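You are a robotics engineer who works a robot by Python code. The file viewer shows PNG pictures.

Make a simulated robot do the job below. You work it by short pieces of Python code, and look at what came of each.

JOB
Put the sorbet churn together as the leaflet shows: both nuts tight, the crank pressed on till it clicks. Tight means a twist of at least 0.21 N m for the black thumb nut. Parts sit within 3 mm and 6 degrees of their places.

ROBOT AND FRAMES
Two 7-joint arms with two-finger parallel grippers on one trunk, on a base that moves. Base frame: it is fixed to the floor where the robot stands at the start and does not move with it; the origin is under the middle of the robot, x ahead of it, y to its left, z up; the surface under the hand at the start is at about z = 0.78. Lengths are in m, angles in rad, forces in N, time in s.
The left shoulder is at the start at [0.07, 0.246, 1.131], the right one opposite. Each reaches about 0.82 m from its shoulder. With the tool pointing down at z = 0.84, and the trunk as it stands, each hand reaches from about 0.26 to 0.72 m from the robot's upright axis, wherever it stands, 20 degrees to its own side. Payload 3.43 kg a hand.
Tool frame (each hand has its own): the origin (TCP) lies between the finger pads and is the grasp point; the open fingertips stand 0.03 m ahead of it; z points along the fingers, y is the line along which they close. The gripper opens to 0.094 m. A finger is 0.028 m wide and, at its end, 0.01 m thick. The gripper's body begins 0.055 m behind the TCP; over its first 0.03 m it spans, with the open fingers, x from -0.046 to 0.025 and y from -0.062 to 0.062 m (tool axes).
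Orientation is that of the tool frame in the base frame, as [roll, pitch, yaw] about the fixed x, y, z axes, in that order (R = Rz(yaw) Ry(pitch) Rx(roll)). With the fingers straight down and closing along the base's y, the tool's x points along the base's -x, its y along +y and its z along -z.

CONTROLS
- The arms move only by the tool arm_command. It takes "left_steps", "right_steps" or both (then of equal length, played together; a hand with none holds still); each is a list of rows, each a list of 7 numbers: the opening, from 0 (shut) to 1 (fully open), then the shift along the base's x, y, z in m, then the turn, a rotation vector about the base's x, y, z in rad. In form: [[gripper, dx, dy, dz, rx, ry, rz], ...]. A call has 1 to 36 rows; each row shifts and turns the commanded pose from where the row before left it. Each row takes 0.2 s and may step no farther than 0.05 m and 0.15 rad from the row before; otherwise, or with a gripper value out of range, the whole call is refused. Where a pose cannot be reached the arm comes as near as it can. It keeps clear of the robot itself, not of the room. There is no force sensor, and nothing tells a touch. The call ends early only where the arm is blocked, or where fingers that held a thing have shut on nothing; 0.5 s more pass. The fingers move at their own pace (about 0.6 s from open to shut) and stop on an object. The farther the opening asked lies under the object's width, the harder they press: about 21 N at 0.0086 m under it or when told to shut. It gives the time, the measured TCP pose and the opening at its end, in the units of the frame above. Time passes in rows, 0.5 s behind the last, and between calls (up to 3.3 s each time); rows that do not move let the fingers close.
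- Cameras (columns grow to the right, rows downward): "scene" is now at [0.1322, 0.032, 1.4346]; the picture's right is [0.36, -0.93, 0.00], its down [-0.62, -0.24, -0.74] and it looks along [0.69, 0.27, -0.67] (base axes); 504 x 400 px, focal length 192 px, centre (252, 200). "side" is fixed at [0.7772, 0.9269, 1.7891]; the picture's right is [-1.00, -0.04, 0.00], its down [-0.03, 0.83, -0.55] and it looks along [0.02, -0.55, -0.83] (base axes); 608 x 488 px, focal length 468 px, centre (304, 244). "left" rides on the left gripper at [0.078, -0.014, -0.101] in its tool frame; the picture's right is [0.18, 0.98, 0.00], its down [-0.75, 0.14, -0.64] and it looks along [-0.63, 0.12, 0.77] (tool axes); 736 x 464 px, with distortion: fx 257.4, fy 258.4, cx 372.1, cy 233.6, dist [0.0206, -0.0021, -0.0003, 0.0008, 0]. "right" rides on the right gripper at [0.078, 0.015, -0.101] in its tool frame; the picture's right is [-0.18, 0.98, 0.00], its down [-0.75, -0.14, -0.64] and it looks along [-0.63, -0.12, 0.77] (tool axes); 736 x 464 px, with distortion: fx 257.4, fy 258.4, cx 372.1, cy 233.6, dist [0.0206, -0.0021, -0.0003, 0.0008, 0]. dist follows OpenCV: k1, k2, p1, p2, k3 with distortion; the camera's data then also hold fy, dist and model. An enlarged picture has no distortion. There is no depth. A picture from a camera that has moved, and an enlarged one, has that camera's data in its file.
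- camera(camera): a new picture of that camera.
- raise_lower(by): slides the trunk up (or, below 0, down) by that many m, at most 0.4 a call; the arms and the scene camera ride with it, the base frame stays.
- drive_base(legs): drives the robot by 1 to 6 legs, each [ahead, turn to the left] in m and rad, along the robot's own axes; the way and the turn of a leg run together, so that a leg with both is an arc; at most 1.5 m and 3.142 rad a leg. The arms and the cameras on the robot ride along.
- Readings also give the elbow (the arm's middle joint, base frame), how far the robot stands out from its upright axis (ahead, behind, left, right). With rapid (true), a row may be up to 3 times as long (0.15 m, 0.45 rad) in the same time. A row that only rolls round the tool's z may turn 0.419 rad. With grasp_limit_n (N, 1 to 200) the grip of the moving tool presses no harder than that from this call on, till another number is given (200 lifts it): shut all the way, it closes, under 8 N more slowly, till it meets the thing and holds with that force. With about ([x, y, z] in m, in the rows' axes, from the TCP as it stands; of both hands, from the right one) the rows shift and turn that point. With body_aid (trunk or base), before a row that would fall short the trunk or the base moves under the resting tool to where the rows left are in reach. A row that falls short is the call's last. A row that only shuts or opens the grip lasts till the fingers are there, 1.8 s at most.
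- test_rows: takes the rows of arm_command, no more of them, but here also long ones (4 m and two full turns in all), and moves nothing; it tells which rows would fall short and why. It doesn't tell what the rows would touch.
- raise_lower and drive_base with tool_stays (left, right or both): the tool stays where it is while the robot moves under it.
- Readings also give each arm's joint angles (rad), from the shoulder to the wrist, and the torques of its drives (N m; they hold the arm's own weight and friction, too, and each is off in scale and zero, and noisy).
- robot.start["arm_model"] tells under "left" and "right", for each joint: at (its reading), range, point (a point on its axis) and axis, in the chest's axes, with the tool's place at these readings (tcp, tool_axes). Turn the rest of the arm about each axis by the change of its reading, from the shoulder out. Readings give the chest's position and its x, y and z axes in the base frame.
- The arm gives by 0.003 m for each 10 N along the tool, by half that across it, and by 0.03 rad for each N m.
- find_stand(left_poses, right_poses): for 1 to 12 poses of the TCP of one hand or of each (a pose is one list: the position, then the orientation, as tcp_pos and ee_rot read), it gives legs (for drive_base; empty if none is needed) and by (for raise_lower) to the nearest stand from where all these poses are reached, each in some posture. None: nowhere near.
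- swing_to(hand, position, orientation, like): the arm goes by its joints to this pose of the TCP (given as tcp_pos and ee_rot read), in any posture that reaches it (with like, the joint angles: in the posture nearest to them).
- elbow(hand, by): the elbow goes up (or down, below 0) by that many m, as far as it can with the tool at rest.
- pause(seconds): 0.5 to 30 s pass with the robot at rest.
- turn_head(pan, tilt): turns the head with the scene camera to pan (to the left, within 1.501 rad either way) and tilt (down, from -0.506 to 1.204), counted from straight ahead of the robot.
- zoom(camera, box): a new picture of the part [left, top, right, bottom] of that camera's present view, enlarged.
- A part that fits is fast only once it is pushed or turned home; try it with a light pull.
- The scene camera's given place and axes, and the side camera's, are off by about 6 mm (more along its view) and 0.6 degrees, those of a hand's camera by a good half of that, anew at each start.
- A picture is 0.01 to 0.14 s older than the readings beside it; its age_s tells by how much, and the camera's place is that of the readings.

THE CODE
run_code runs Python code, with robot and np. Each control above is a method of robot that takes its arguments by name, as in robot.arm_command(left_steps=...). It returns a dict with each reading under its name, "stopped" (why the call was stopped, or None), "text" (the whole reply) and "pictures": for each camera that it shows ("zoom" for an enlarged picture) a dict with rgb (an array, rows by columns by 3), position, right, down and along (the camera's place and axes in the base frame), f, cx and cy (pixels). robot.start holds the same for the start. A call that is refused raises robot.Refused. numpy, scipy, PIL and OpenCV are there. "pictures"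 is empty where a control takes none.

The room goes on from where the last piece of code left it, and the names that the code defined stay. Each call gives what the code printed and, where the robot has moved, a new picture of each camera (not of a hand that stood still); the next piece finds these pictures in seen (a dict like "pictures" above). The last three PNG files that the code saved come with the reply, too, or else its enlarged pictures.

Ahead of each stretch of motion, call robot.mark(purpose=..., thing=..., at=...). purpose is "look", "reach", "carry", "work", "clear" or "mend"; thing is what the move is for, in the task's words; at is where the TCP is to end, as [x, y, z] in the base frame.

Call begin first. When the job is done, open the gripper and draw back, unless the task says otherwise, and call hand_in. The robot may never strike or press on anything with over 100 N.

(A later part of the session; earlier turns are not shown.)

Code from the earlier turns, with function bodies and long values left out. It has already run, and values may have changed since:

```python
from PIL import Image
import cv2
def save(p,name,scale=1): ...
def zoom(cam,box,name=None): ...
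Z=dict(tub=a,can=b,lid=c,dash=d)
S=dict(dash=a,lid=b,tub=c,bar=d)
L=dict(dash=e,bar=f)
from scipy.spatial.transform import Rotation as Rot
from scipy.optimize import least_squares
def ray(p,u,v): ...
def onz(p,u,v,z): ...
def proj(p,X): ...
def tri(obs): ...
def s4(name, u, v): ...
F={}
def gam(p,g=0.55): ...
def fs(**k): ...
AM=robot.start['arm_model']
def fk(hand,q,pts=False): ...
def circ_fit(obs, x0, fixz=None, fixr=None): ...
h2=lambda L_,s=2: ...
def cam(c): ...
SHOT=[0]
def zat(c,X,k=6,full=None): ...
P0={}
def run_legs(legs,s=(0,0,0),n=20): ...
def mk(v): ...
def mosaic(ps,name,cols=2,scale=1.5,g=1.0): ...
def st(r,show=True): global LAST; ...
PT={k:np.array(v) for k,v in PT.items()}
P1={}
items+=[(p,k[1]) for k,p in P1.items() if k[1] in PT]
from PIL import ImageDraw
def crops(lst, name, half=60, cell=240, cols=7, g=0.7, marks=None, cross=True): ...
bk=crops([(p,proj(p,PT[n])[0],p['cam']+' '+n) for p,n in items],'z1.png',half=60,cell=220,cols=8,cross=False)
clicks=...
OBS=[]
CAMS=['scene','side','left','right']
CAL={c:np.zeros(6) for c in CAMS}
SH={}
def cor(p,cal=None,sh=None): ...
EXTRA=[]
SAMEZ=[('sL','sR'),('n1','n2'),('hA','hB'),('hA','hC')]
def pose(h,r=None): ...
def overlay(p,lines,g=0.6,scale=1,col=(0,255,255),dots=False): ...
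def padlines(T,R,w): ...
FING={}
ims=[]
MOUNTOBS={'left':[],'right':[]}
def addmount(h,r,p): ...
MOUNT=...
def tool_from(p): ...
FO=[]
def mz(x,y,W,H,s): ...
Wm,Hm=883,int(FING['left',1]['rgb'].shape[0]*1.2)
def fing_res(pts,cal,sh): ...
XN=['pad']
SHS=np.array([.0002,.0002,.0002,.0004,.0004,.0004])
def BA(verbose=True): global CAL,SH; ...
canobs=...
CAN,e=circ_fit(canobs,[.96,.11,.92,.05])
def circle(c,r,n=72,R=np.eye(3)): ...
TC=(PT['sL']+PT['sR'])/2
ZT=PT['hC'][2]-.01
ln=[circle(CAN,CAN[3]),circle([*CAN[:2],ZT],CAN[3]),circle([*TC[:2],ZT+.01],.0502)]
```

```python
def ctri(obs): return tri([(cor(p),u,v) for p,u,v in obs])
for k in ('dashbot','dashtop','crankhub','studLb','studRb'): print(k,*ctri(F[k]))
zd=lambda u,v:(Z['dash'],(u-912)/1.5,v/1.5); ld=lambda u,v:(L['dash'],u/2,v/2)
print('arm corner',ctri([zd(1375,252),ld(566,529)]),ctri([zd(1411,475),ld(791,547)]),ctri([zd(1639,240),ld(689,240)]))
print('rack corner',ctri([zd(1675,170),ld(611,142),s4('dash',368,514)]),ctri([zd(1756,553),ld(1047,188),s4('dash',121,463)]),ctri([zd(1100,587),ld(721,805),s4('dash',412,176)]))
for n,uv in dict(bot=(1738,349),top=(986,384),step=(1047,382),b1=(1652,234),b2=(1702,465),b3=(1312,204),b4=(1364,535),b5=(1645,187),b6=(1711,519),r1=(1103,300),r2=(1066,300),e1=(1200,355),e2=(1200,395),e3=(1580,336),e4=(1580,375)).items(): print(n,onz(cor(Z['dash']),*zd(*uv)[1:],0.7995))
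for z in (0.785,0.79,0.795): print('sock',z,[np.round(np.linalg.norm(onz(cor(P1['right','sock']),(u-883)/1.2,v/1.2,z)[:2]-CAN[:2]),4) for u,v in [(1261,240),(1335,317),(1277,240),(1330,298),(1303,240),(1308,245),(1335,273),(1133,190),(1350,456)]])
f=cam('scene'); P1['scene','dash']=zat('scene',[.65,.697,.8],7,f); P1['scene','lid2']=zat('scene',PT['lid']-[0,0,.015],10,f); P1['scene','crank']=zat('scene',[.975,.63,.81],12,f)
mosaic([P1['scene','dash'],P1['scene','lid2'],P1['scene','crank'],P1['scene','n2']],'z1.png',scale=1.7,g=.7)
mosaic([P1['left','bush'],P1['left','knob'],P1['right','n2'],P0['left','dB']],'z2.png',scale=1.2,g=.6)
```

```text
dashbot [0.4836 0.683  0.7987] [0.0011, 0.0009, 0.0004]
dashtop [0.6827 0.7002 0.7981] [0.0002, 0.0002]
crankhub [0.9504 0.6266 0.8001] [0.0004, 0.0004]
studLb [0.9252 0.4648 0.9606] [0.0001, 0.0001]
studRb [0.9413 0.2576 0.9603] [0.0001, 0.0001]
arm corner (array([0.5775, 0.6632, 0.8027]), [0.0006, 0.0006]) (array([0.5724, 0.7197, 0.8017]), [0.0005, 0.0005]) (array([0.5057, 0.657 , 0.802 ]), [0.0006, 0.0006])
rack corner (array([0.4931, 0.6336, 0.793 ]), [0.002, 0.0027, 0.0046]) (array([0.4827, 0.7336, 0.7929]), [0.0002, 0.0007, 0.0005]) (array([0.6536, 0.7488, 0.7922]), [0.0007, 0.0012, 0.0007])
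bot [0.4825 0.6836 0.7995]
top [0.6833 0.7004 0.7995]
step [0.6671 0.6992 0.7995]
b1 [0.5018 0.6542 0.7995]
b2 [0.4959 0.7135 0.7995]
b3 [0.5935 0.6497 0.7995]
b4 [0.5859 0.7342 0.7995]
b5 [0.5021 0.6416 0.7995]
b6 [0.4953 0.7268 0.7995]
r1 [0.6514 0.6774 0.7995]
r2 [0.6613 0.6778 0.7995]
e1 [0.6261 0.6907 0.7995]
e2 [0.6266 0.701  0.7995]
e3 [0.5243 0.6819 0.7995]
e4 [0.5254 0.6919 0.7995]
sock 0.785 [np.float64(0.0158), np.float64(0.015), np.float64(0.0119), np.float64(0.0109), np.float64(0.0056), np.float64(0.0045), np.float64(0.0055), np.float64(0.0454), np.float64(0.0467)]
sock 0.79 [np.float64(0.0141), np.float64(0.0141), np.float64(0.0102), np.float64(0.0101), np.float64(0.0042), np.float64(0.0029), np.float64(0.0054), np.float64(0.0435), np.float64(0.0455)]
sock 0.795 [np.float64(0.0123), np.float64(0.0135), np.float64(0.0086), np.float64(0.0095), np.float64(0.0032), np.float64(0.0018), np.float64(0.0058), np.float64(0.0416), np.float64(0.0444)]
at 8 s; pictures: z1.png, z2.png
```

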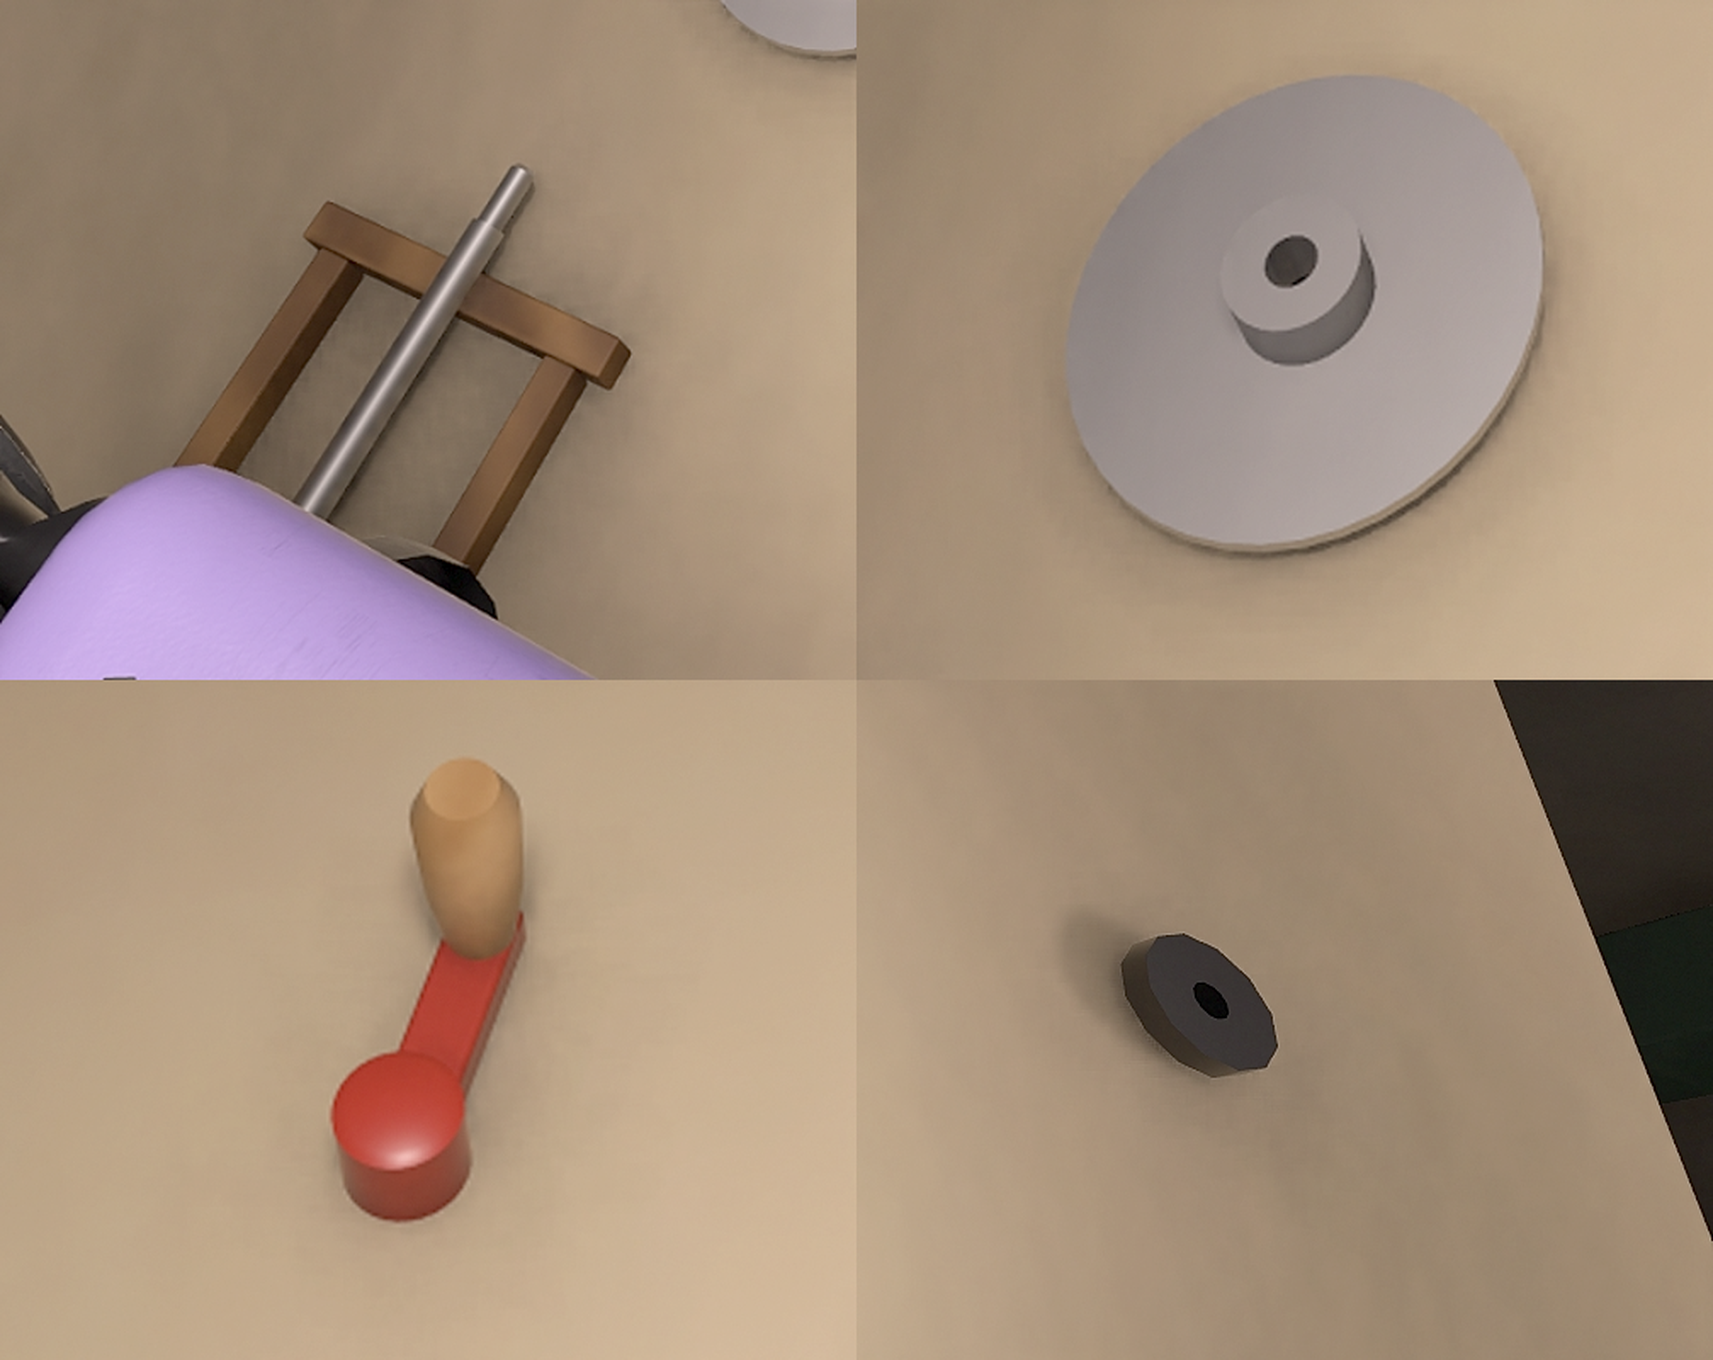

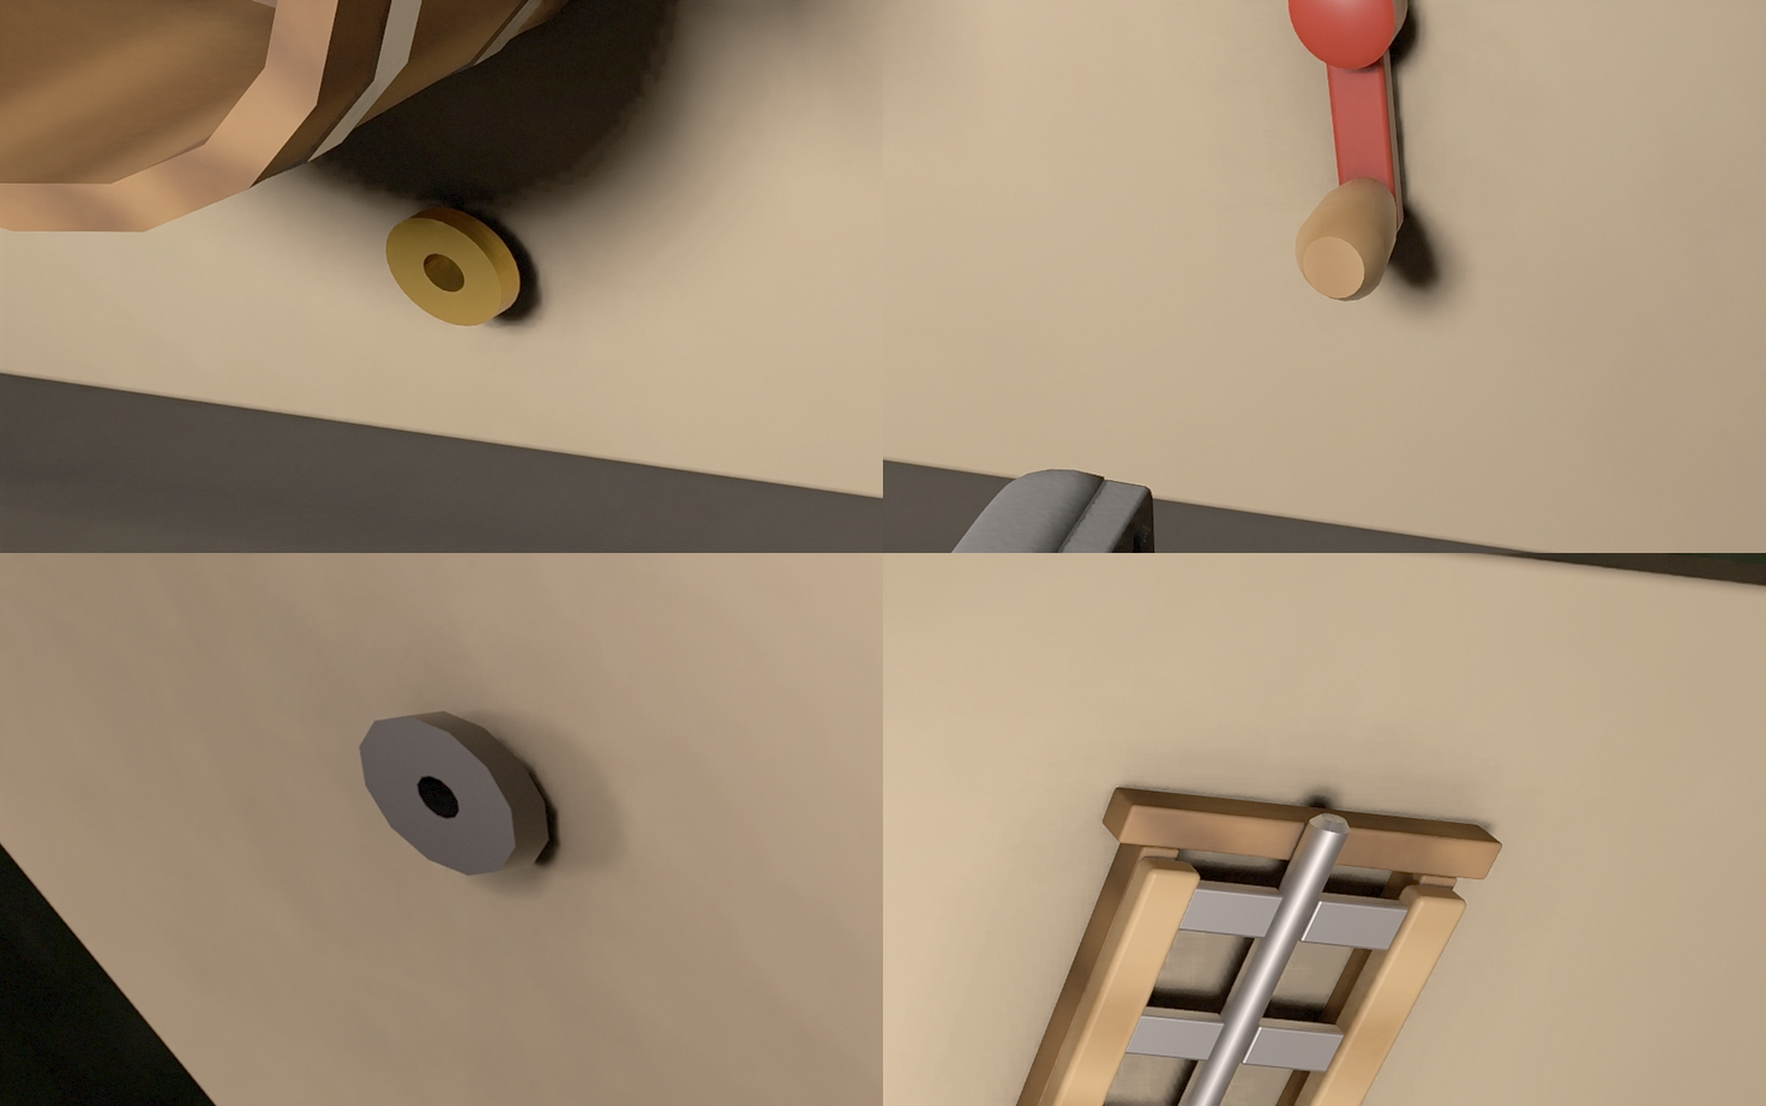

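```python
from scipy.interpolate import BSpline
def Rz(a): return Rot.from_euler('z',a).as_matrix()
def Ry(a): return Rot.from_euler('y',a).as_matrix()
def Rx(a): return Rot.from_euler('x',a).as_matrix()
RD=np.diag([-1.,1,-1])
def down(yaw): return Rz(yaw)@RD
def rv(R): return Rot.from_matrix(R).as_rotvec()
def rm(v): return Rot.from_rotvec(v).as_matrix()
V=lambda *a:np.array(a,float)
CMD={h:tool_from(P1[h,'full']) for h in ('left','right')}; GRIP={'left':1.0,'right':1.0}
def plan(start,wps,v=0.036,w=0.12,acc=2.5,dec=3.5,nmin=1):
    P=[np.array(start[0])]+[np.array(p,float) for p,_ in wps]; Rs=[start[1]]+[R for _,R in wps]
    k=min(2,len(P)-1); n=len(P); t=np.r_[[0]*k,np.linspace(0,1,n-k+1),[1]*k]
    B=BSpline(t,np.eye(n),k); dv=[rv(Rs[i]@Rs[i-1].T) for i in range(1,n)]
    def at(u):
        b=B(u); cb=np.cumsum(b[::-1])[::-1]; R=Rs[0]
        for i in range(1,n): R=rm(dv[i-1]*cb[i])@R
        return b@np.array(P),R
    us=np.linspace(0,1,201); ps=[at(u) for u in us]
    ds=[max(np.linalg.norm(b[0]-a[0])/v,np.linalg.norm(rv(b[1]@a[1].T))/w,1e-9) for a,b in zip(ps,ps[1:])]
    s=np.r_[0,np.cumsum(ds)]; N=nmin
    while True:
        i=np.arange(N)+.5; sp=np.minimum(1,np.minimum((i+.3)/acc,(N-i+.1)/dec))
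        if sp.sum()>=s[-1]: break
        N+=1
    return [at(u) for u in np.interp(np.cumsum(sp)/sp.sum()*s[-1],s,us)]
def torows(start,ps,g):
    rows=[];p0,R0=start
    g=[g]*len(ps) if np.isscalar(g) else g
    for (p,R),gg in zip(ps,g):
        rows.append([float(np.clip(gg,0,1))]+[float(x) for x in p-p0]+[float(x) for x in rv(R@R0.T)]); p0,R0=p,R
    return rows
ACT={h:CMD[h] for h in CMD}; FULL={}
def run(moves,show=True,**kw):
    # moves: {hand:(poses,grip)}
    N=max(len(m[0]) for m in moves.values()); rows={}
    for h,(ps,g) in moves.items():
        rr=torows(CMD[h],ps,g); rows[h]=rr+[[rr[-1][0],0,0,0,0,0,0]]*(N-len(rr))
    for a in range(0,N,36):
        r=st(robot.arm_command(**{h+'_steps':rows[h][a:a+36] for h in rows},**kw),False)
        if r['stopped']: break
    for h,(ps,g) in moves.items():
        p=r['pictures'].get(h) or cam(h); p['cam']=h; p['shot']=SHOT[0]; FULL[h]=p; addmount(h,r,p)
        ACT[h]=tool_from(p); CMD[h]=ACT[h] if r['stopped'] else ps[-1]; GRIP[h]=rows[h][-1][0]
        if show:
            print(h,'n',N,'t',r['clock'],'at',ACT[h][0],'err mm',np.round(1e3*(ACT[h][0]-ps[-1][0]),1),'rot',np.round(rv(ACT[h][1]@ps[-1][1].T),3),'w',r[h+'_gripper_width'])
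            print('   q',np.array(r[h+'_joint angles']),'tq',np.array(r[h+'_joint torques']),'elbow',np.array(r[h+'_elbow']),'chest',r['chest position'][2])
    if r['stopped']: print(r['text']); raise RuntimeError('stopped: '+str(r['stopped']))
    return r
def go(h,wps,g=None,show=True,kw={},**k):
    return run({h:(plan(CMD[h],wps,**k),GRIP[h] if g is None else g)},show,**kw)
def grip(h,g,n=1,**kw): return run({h:([CMD[h]]*n,g)},**kw)
def test(h,ps,g=0.3,start=None):
    if len(ps)>36: ps=[ps[int(round(i))] for i in np.linspace(0,len(ps)-1,36)]
    r=robot.test_rows(**{h+'_steps':torows(start or CMD[h],ps,g)}); print(r['text']); return r
TY=np.arctan2(*(PT['sL']-PT['sR'])[[1,0]])-np.pi/2; print('tub yaw',TY)
Rc=down(-1.0); ey=Rc[:,1]
gc=V(*CAN[:3])-0.0475*ey; pc=V(TC[0],TC[1],CAN[2]+.01)-0.0475*ey
up=lambda p,z:V(p[0],p[1],z)
pa=plan(CMD['right'],[(up(gc,1.1),Rc),(up(gc,1.0),Rc),(up(gc,.965),Rc)]); print(len(pa))
r=test('right',pa+[(gc,Rc),(up(gc,1.15),Rc),(up(pc,1.15),Rc),(pc,Rc)]); print(r.keys())
```

```text
tub yaw 0.07772444309227167
15
every row is in reach
dict_keys(['stopped', 'text', 'every row is in reach', 'pictures'])
at 8 s; pictures: scene, side
```

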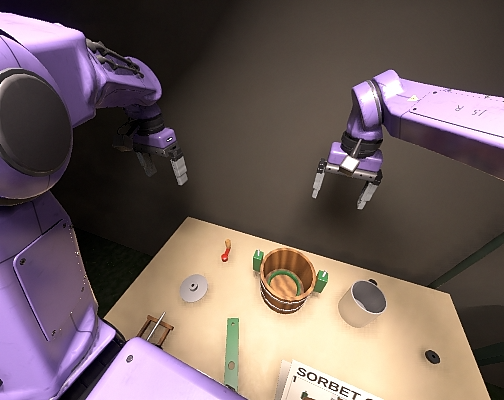

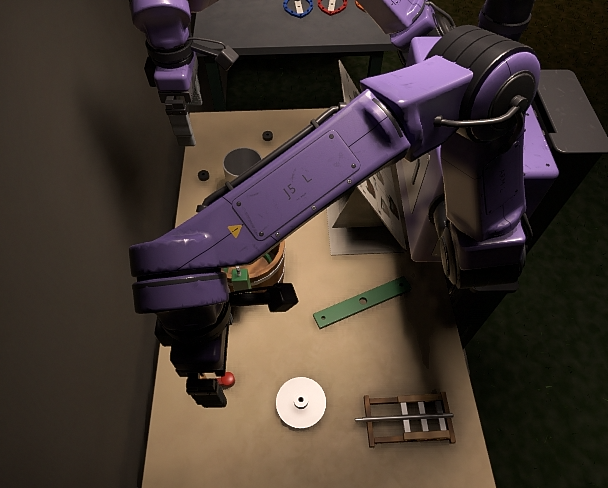

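```python
def mark(pu,th,at): robot.mark(purpose=pu,thing=th,at=[round(float(x),4) for x in at])
mark('reach','can',gc)
r=run({'right':(pa,0.33)})
```

```text
right n 15 t 11.7 at [0.9236 0.0878 0.9648] err mm [ 0.4 -0.9 -0.2] rot [ 0.    -0.001 -0.001] w 0.0306
   q [ 2.367  0.744  0.473  2.08   1.62   1.075 -1.477] tq [11.01 -3.19  5.64 -2.27  0.15 -0.1   0.03] elbow [ 0.7431 -0.1164  1.3528] chest 1.2108
at 12 s; pictures: scene, right, side
```

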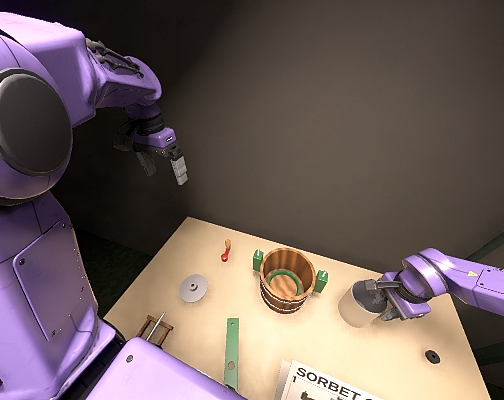

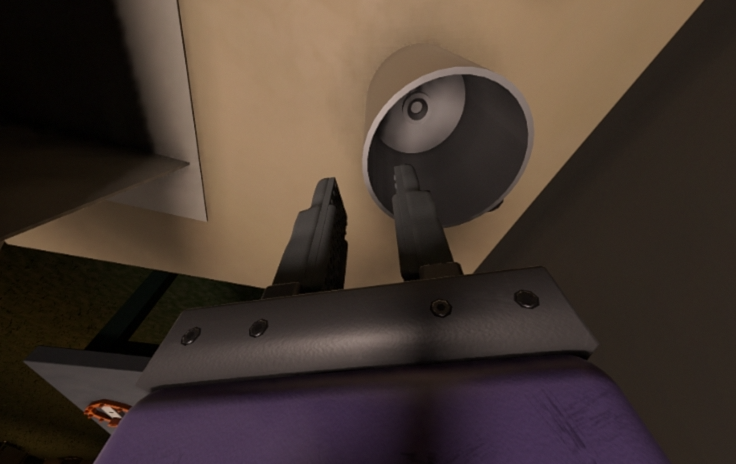

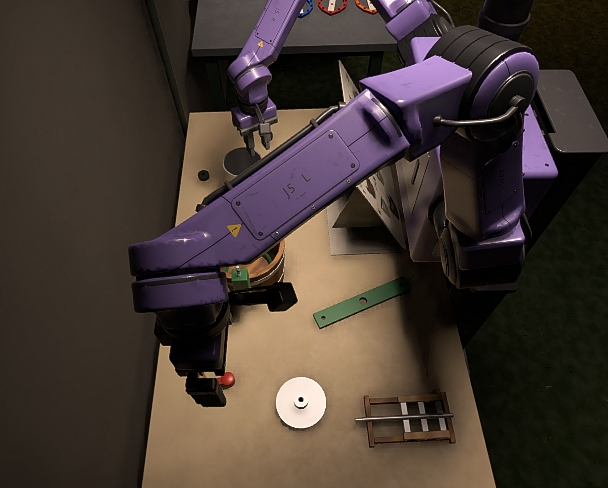

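```python
a=zat('right',CAN[:3],2.3,FULL['right']); b=zat('right',V(*CAN[:2],.79),6,FULL['right']); P1['right','sock2']=b
ln=[circle(CAN,.05),circle([*CAN[:2],ZT],.05),circle([*CAN[:2],ZT+.003],.047),circle([*CAN[:2],ZT+.01],.014,24)]
mosaic([overlay(a,ln,scale=2,dots=True),overlay(b,ln,scale=2,dots=True)],'z1.png',cols=1,scale=1)
```

```text
at 12 s; pictures: z1.png
```

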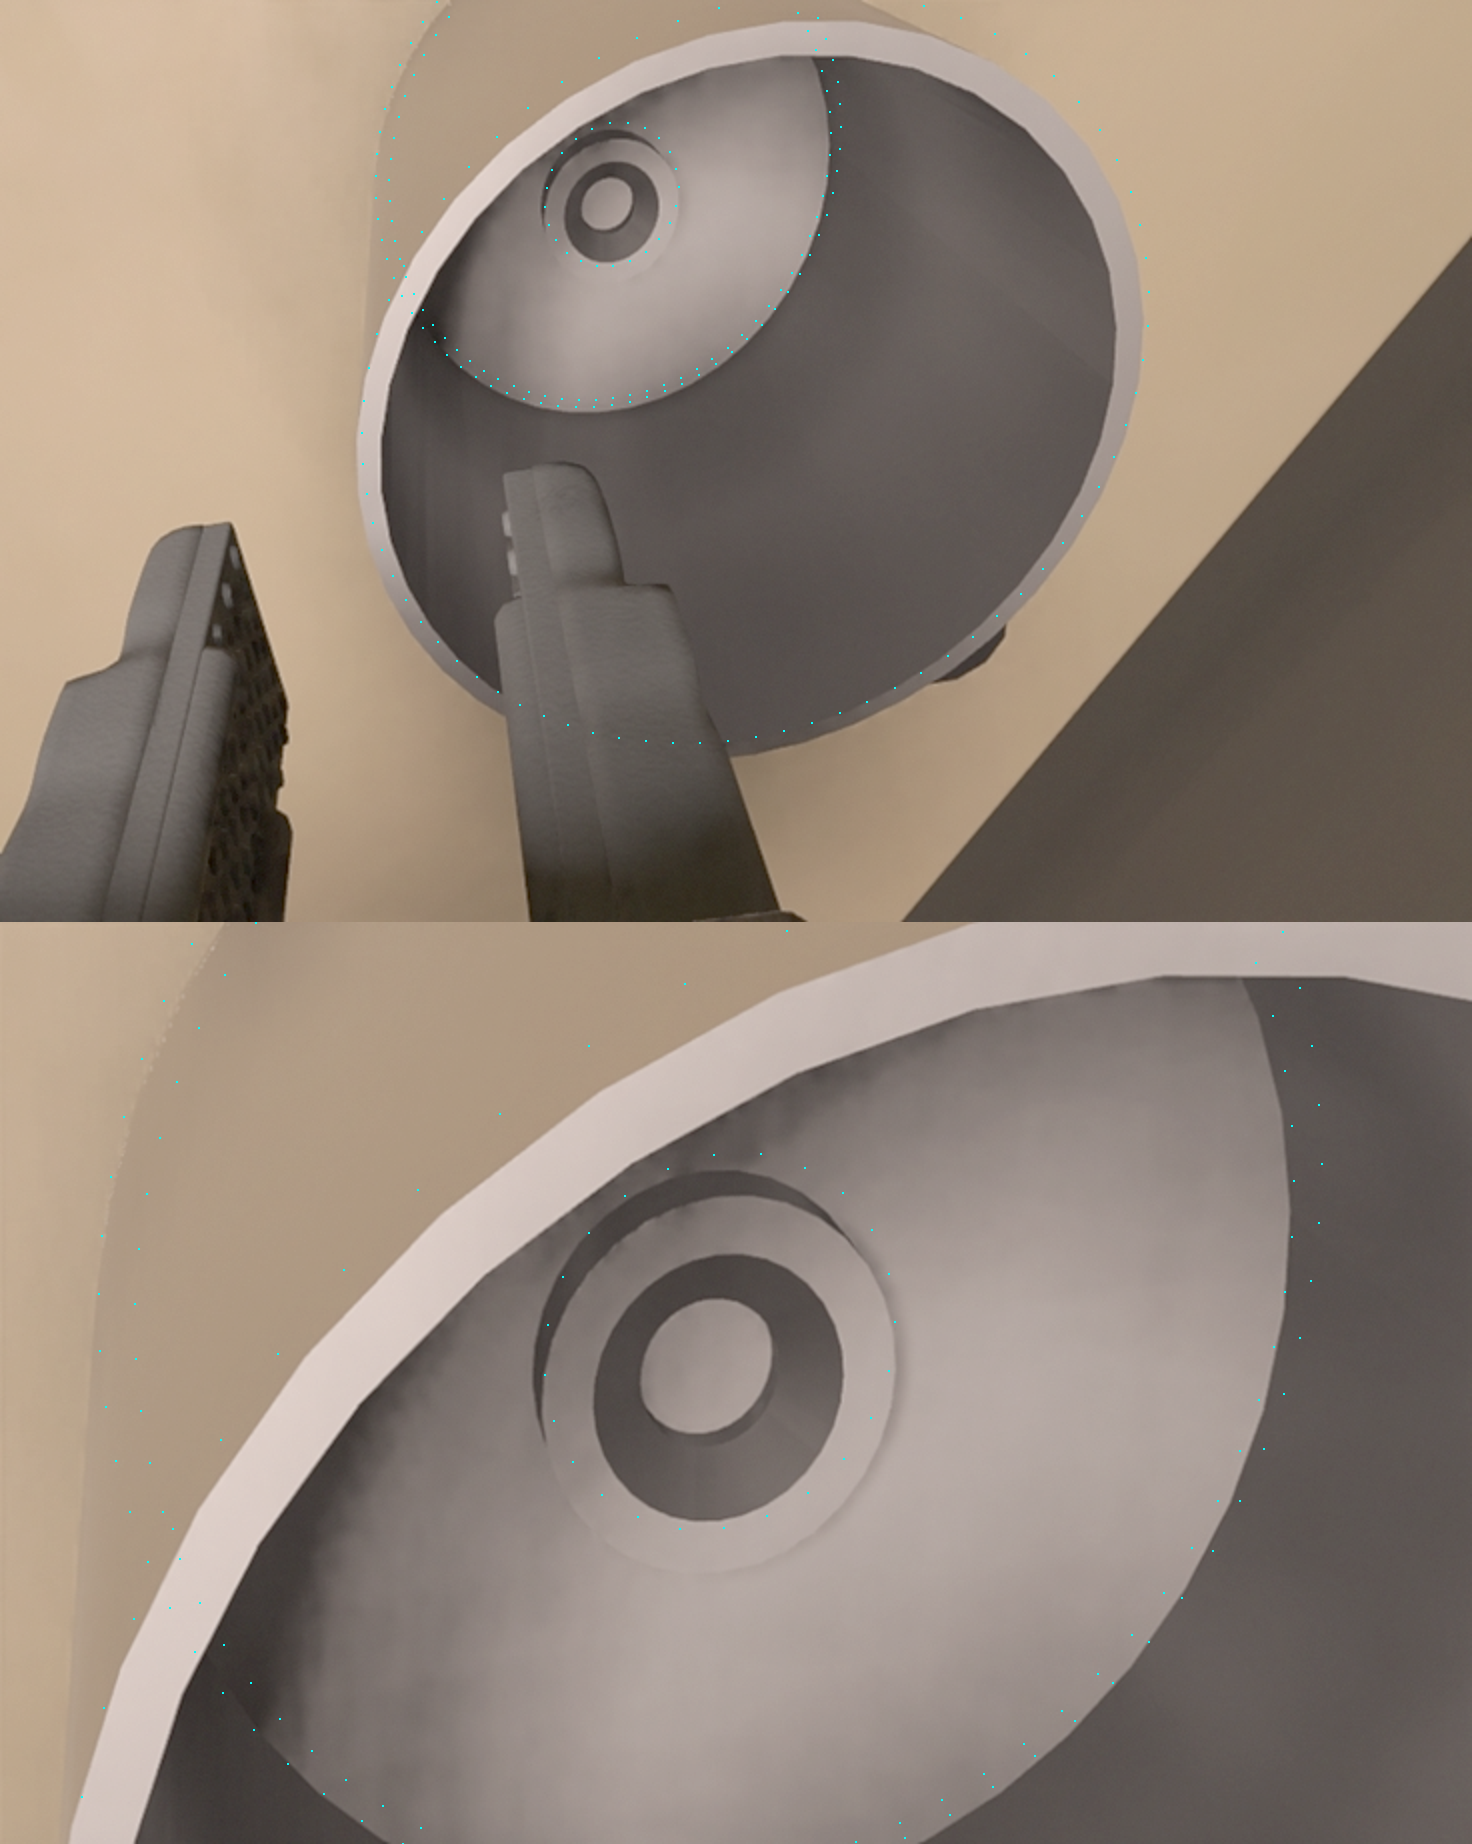

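```python
print({k:v for k,v in a.items() if k!='rgb'}); print({k:v for k,v in FULL['right'].items() if k!='rgb'})
f=cam('right'); f['shot']=SHOT[0]; print({k:v for k,v in f.items() if k!='rgb'})
print(pose('right')[0],tool_from(f)[0],rv(pose('right')[1]@tool_from(f)[1].T))
T,R=tool_from(f)
def padlines(T,R,w):
    return [[T+R@np.array([x,s*(w/2+.0007),z]) for x,z in [(-.0135,-.0),(-.0135,.0296),(.0135,.0296),(.0135,-.0)]] for s in (1,-1)]
c=zat('scene',T+V(0,0,-.02),8); d=zat('side',T,7)
save(overlay(f,ln,scale=3,dots=True)[50:800,900:1750],'z1.png')
mosaic([overlay(p,padlines(T,R,.031)+ln[:1],scale=1.5) for p in (c,d)],'z2.png',scale=1)
def chest(r=None):
    r=r or LAST; return np.array(r['chest position']),np.array(r['chest axes']).T
def fkw(h,r=None):
    r=r or LAST; t,Rr=fk(h,r[h+'_joint angles']); c,C=chest(r); return c+C@t,C@Rr
t,Rr=fkw('right'); print('fk',t,rv(Rr@R.T))
```

```text
{'position': array([0.8941, 0.1615, 1.0658]), 'right': array([ 0.9266,  0.3761, -0.0008]), 'down': array([ 0.289 , -0.7109,  0.6412]), 'along': array([ 0.2407, -0.5944, -0.7673]), 'f': 595.1, 'cx': 201.5, 'cy': 390.9, 'age_s': 0.126, 'cam': 'right', 'shot': 3}
{'position': array([0.8941, 0.1615, 1.0658]), 'right': array([ 0.9266,  0.3761, -0.0008]), 'down': array([ 0.289 , -0.7109,  0.6412]), 'along': array([ 0.2407, -0.5944, -0.7673]), 'f': 257.4, 'cx': 372.1, 'cy': 233.6, 'fy': 258.4, 'dist': array([ 0.0206, -0.0021, -0.0003,  0.0008,  0.    ]), 'model': 'radial', 'age_s': 0.126, 'cam': 'right', 'shot': 3}
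{'position': array([0.8941, 0.1615, 1.0658]), 'right': array([ 0.9266,  0.3761, -0.0008]), 'down': array([ 0.289 , -0.7109,  0.6412]), 'along': array([ 0.2407, -0.5944, -0.7673]), 'f': 257.4, 'cx': 372.1, 'cy': 233.6, 'fy': 258.4, 'dist': array([ 0.0206, -0.0021, -0.0003,  0.0008,  0.    ]), 'model': 'radial', 'age_s': 0.126, 'cam': 'right', 'shot': 3}
[0.9235 0.0884 0.965 ] [0.9236 0.0878 0.9648] [0.0005 0.0033 0.0005]
fk [0.9235 0.0891 0.9659] [-0.0001  0.0019  0.0007]
at 12 s; pictures: z1.png, z2.png
```

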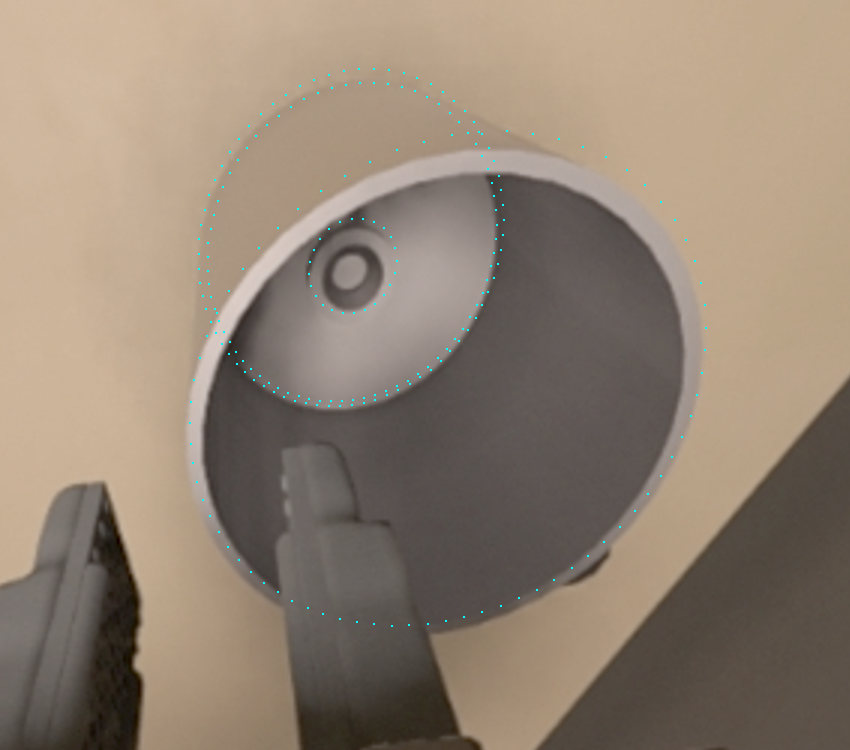

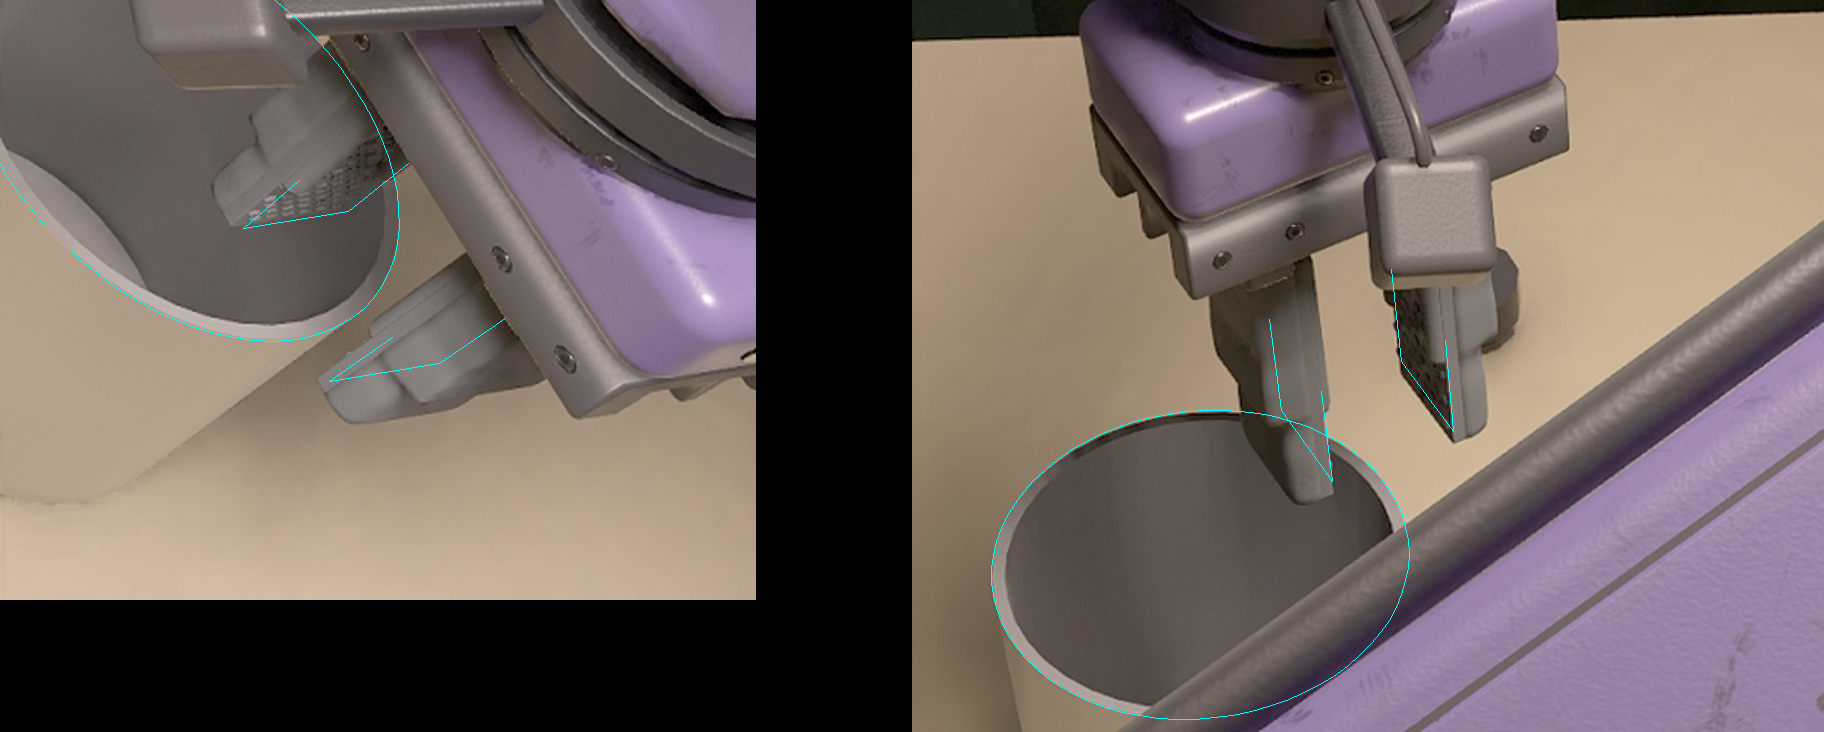

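```python
from scipy.ndimage import map_coordinates, gaussian_filter
def dpose(P,x): return P[0]+x[:3],cv2.Rodrigues(np.array(x[3:6],float))[0]@P[1]
def oncam(p,TP):
    # picture with the camera placed by the true tool pose TP (dict by hand)
    if p['cam'] not in TP: return cor(p)
    q=cor(p,CAL,{}); T0,R0=tool_from(p); T,R=TP[p['cam']]; Q=R@R0.T; q=dict(q)
    q.update(position=T+Q@(q['position']-T0),right=Q@q['right'],down=Q@q['down'],along=Q@q['along']); return q
def W(P,X): return np.atleast_2d(X)@P[1].T+P[0]
GC={}
def grads(p):
    k=id(p['rgb'])
    if k not in GC:
        if len(GC)>40: GC.clear()
        a=(p['rgb']/255.)**0.6*255
        GC[k]=(p['rgb'],[gaussian_filter(a[...,c],1.0,order=(0,1)) for c in range(3)],[gaussian_filter(a[...,c],1.0,order=(1,0)) for c in range(3)])
    return GC[k][1:]
def find_edges(q,X,rng,thr=1.5):
    uv=proj(q,X); t=np.gradient(uv,axis=0); t/=np.linalg.norm(t,axis=1,keepdims=True)+1e-12; n=np.stack([t[:,1],-t[:,0]],-1)
    s=np.arange(-rng,rng+.01,.25); pts=uv[:,None]+n[:,None]*s[None,:,None]; gx,gy=grads(q)
    co=[pts[...,1]-.5,pts[...,0]-.5]; gn=0;gt=0
    for c in range(3):
        a=map_coordinates(gx[c],co,order=1,cval=0); b=map_coordinates(gy[c],co,order=1,cval=0)
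        gn=gn+(a*n[:,None,0]+b*n[:,None,1])**2; gt=gt+(a*t[:,None,0]+b*t[:,None,1])**2
    gn=gaussian_filter(np.sqrt(gn/3),(0,2)); gt=np.sqrt(gt/3)
    pk=np.zeros_like(gn,bool); pk[:,1:-1]=(gn[:,1:-1]>=gn[:,:-2])&(gn[:,1:-1]>gn[:,2:])
    sc_=np.where(pk&(gn>thr)&(gt<.45*gn),np.sqrt(gn)*np.exp(-.5*(s/(rng*.7))**2),0); j=sc_.argmax(1); ok=sc_.max(1)>0
    H,Wd=q['rgb'].shape[:2]; e=pts[np.arange(len(j)),j]; ok&=(e[:,0]>3)&(e[:,0]<Wd-3)&(e[:,1]>3)&(e[:,1]<H-3)
    return e,n,ok
def fit(model,x0,sig,rngs=(8,4,2.5),xp=None,esig=1.5,thr=1.5,verbose=True):
    # model(x) -> list of (pic, X) curves or (pic, X, uv) points
    x=np.array(x0,float); xp=x.copy() if xp is None else np.array(xp,float); sig=np.array(sig,float)
    for rng in ((None,) if any(len(m)==3 for m in model(x)) else ())+tuple(rngs):
        E=[find_edges(m[0],m[1],rng,thr) if (len(m)==2 and rng) else None for m in model(x)]
        def res(x):
            r=[]
            for m,e in zip(model(x),E):
                if len(m)==3: r.append((proj(m[0],m[1])-m[2]).ravel()/1.0)
                elif e is not None:
                    d=((proj(m[0],m[1])-e[0])*e[1]).sum(1)[e[2]]; c=max(rng/4,.6)
                    r.append(np.sign(d)*c*np.sqrt(np.log1p((d/c)**2))/esig)
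            return np.concatenate(r+[(x-xp)/sig])
        s=least_squares(res,x,x_scale=sig,method='lm'); x=s.x
    sdv=np.sqrt(np.diag(np.linalg.inv(s.jac.T@s.jac)))
    if verbose:
        print('x(e-3)',np.round(x*1e3,1),'\n  sd',np.round(sdv*1e3,2))
        o=[]
        for m,e in zip(model(x),E):
            if len(m)==3: o.append(f"{m[0]['cam']}:pt{np.round((proj(m[0],m[1])-m[2]).ravel(),1)}")
            elif e is not None:
                d=((proj(m[0],m[1])-e[0])*e[1]).sum(1)[e[2]]; o.append(f"{m[0]['cam']}:{e[2].sum()}/{len(e[2])}~{np.median(abs(d)) if len(d) else 0:.1f}")
        print('  ',' '.join(o))
    return x
def show(ms,name='z1.png',scale=1.2,cols=2,g=.6):
    pics={}
    for m in ms: pics.setdefault(id(m[0]['rgb']),(m[0],[]))[1].extend([m[1]] if len(m)==2 else [[x] for x in np.atleast_2d(m[1])])
    mosaic([overlay(p,l,scale=scale,dots=True,g=g) for p,l in pics.values()],name,cols=min(cols,len(pics)),scale=1)
SIGT=[.003]*3+[.005]*3
def corner(sx,sy,w): return V(sx*.0135,sy*(w/2+.0007),.0296)
def m1(x):
    TP={'right':dpose(ACT['right'],x)}; P=TP['right']; qa=oncam(a,TP); qb=oncam(b,TP)
    return [(cor(d),W(P,[corner(1,1,.031),corner(1,-1,.031)]),(V([1333,493],[1453,442])-[912,0])/1.5),(cor(c),W(P,[corner(1,1,.031),corner(1,-1,.031)]),V([240,226],[318,380])/1.5),
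      (qa,circle(CAN,.0498)),(qa,circle(CAN,.0468)),(qb,circle([*CAN[:2],ZT+x[6]],.0468)),(qb,circle([*CAN[:2],ZT+x[6]],x[7],24)),(qb,circle([*CAN[:2],ZT+x[8]],x[9],24)),(qb,circle([*CAN[:2],ZT],.0498))]
x=fit(m1,[0]*6+[.003,.0056,.01,.0105],SIGT+[.002]*4,rngs=(12,6,3)); show(m1(x))
```

```text
x(e-3) [ 0.4  1.7 -1.9  0.5  3.6 10.   3.2  5.5 11.9  9.9] 
  sd [0.12 0.13 0.12 0.77 0.89 3.16 0.32 0.08 0.45 0.05]
   side:pt[-0.4 -0.2 -0.2 -0.4] scene:pt[-5.8  1.1  0.4  0. ] right:64/73~0.3 right:60/73~0.3 right:25/73~0.2 right:15/25~0.1 right:25/25~0.0 right:7/73~0.9
at 12 s; pictures: z1.png
```

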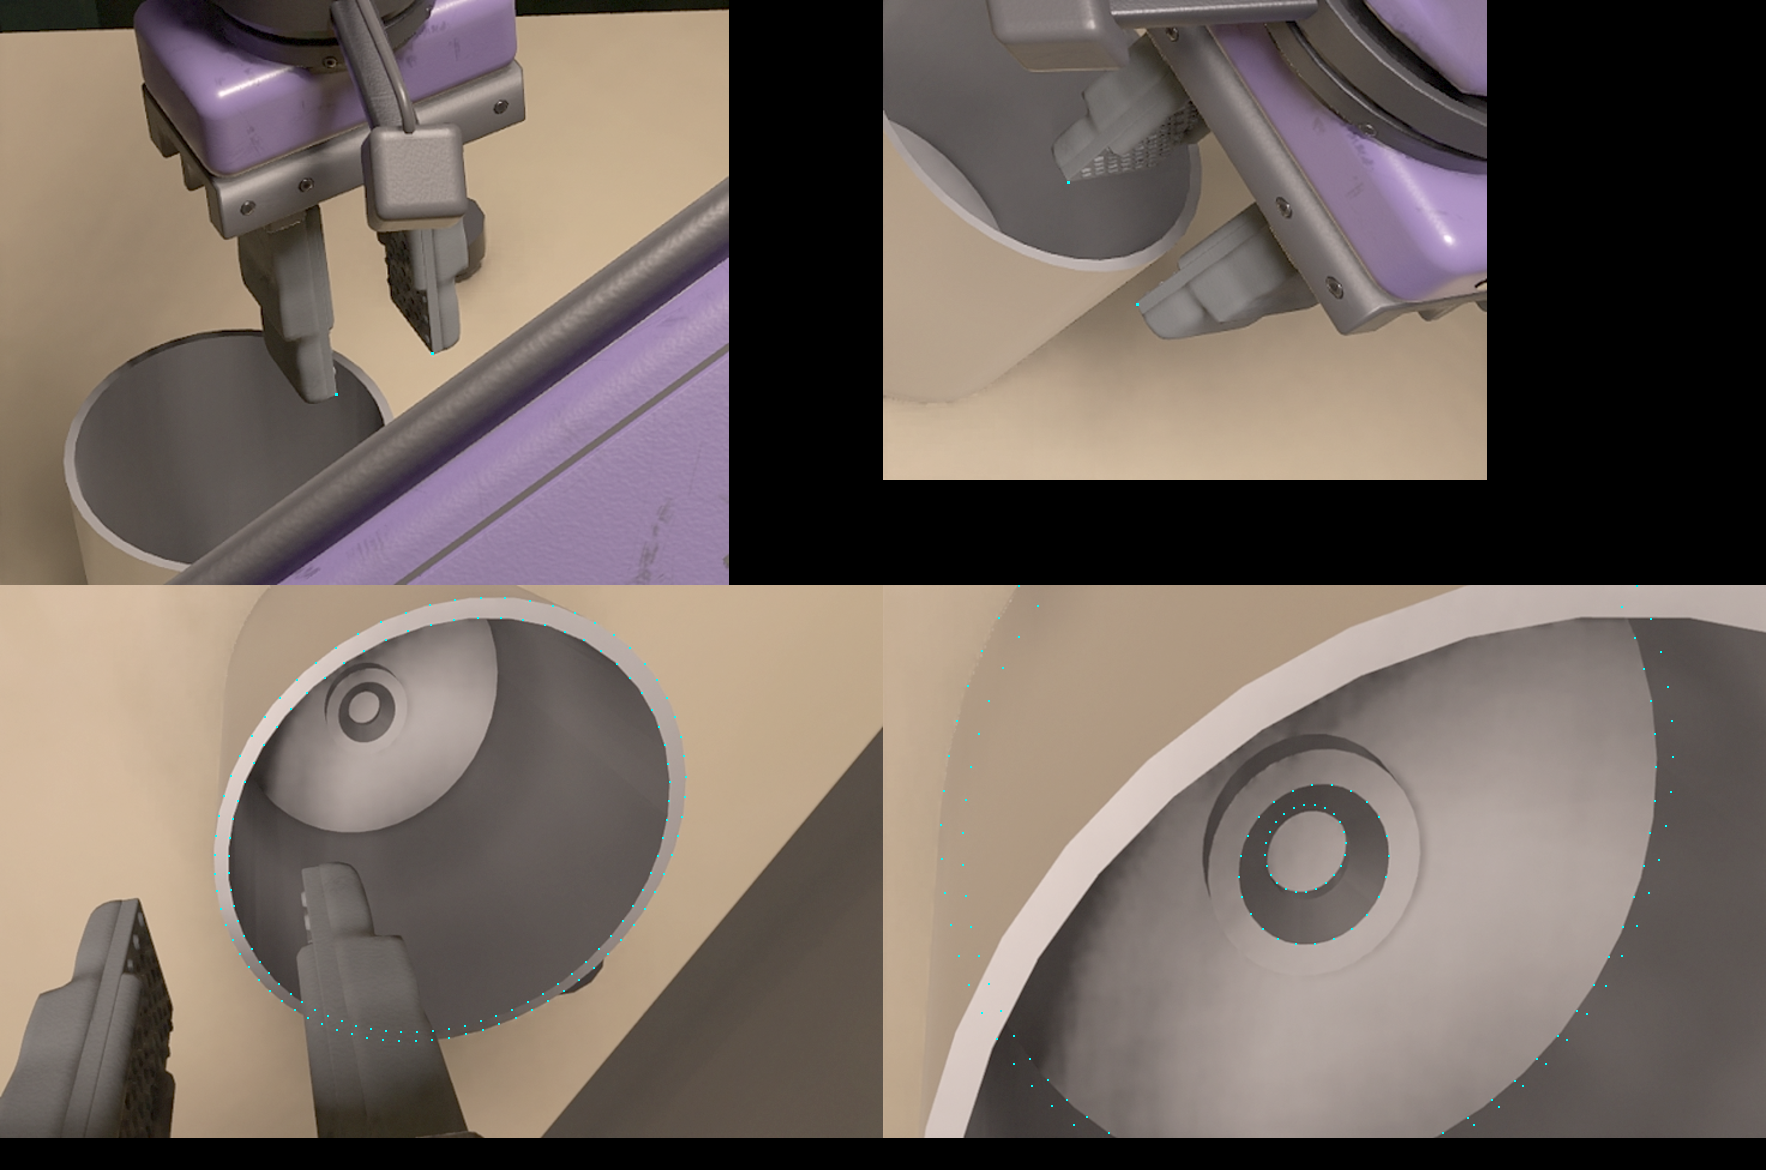

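```python
ERR={'right':x[:6].copy(),'left':np.zeros(6)}; KIN=[('right',np.array(LAST['right_joint angles']),x[:6].copy())]
def cmdof(h,p,R,rot=True):
    e=ERR[h]; return np.array(p)-e[:3],(rm(-e[3:])@R if rot else R)
go('right',[cmdof('right',gc,Rc,False)],v=.02)
r=grip('right',0.0)
assert 0.001<r['right_gripper_width']<0.008
ga=zat('right',CAN[:3],1.8,FULL['right']); gb=zat('right',V(*CAN[:2],.79),3,FULL['right']); GA=ACT['right']
mark('carry','can',pc)
go('right',[cmdof('right',p,Rc,False) for p in (up(gc,1.05),up(gc,1.165),up(pc,1.165),up(pc,1.07))],v=.034)
```

```text
right n 6 t 13.3 at [0.9235 0.0864 0.9151] err mm [ 0.7 -0.5 -0.3] rot [-0.    -0.002  0.   ] w 0.0306
   q [ 2.229  0.716  0.466  2.039  1.557  0.963 -1.395] tq [10.82 -3.36  5.3  -1.67  0.09 -0.15  0.07] elbow [ 0.7685 -0.1117  1.3269] chest 1.2108
right n 1 t 14.1 at [0.9237 0.0867 0.915 ] err mm [ 0.9 -0.3 -0.3] rot [ 0.    -0.002  0.003] w 0.0068
   q [ 2.227  0.716  0.466  2.039  1.557  0.963 -1.396] tq [10.9  -3.78  5.61 -2.55  0.12  0.05  0.2 ] elbow [ 0.7685 -0.1117  1.3269] chest 1.2108
right n 19 t 18.3 at [0.894  0.3332 1.0717] err mm [ 1.2 -0.4 -0.2] rot [-0.003  0.004 -0.001] w 0.0068
   q [ 2.386  0.126  0.922  1.796  2.04   1.244 -1.272] tq [12.41  2.72  5.5  -6.   -0.03 -0.19  0.06] elbow [0.7714 0.0587 1.408 ] chest 1.2101
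at 18 s; pictures: scene, right, side, 139_zoom.png, 140_zoom.png
```

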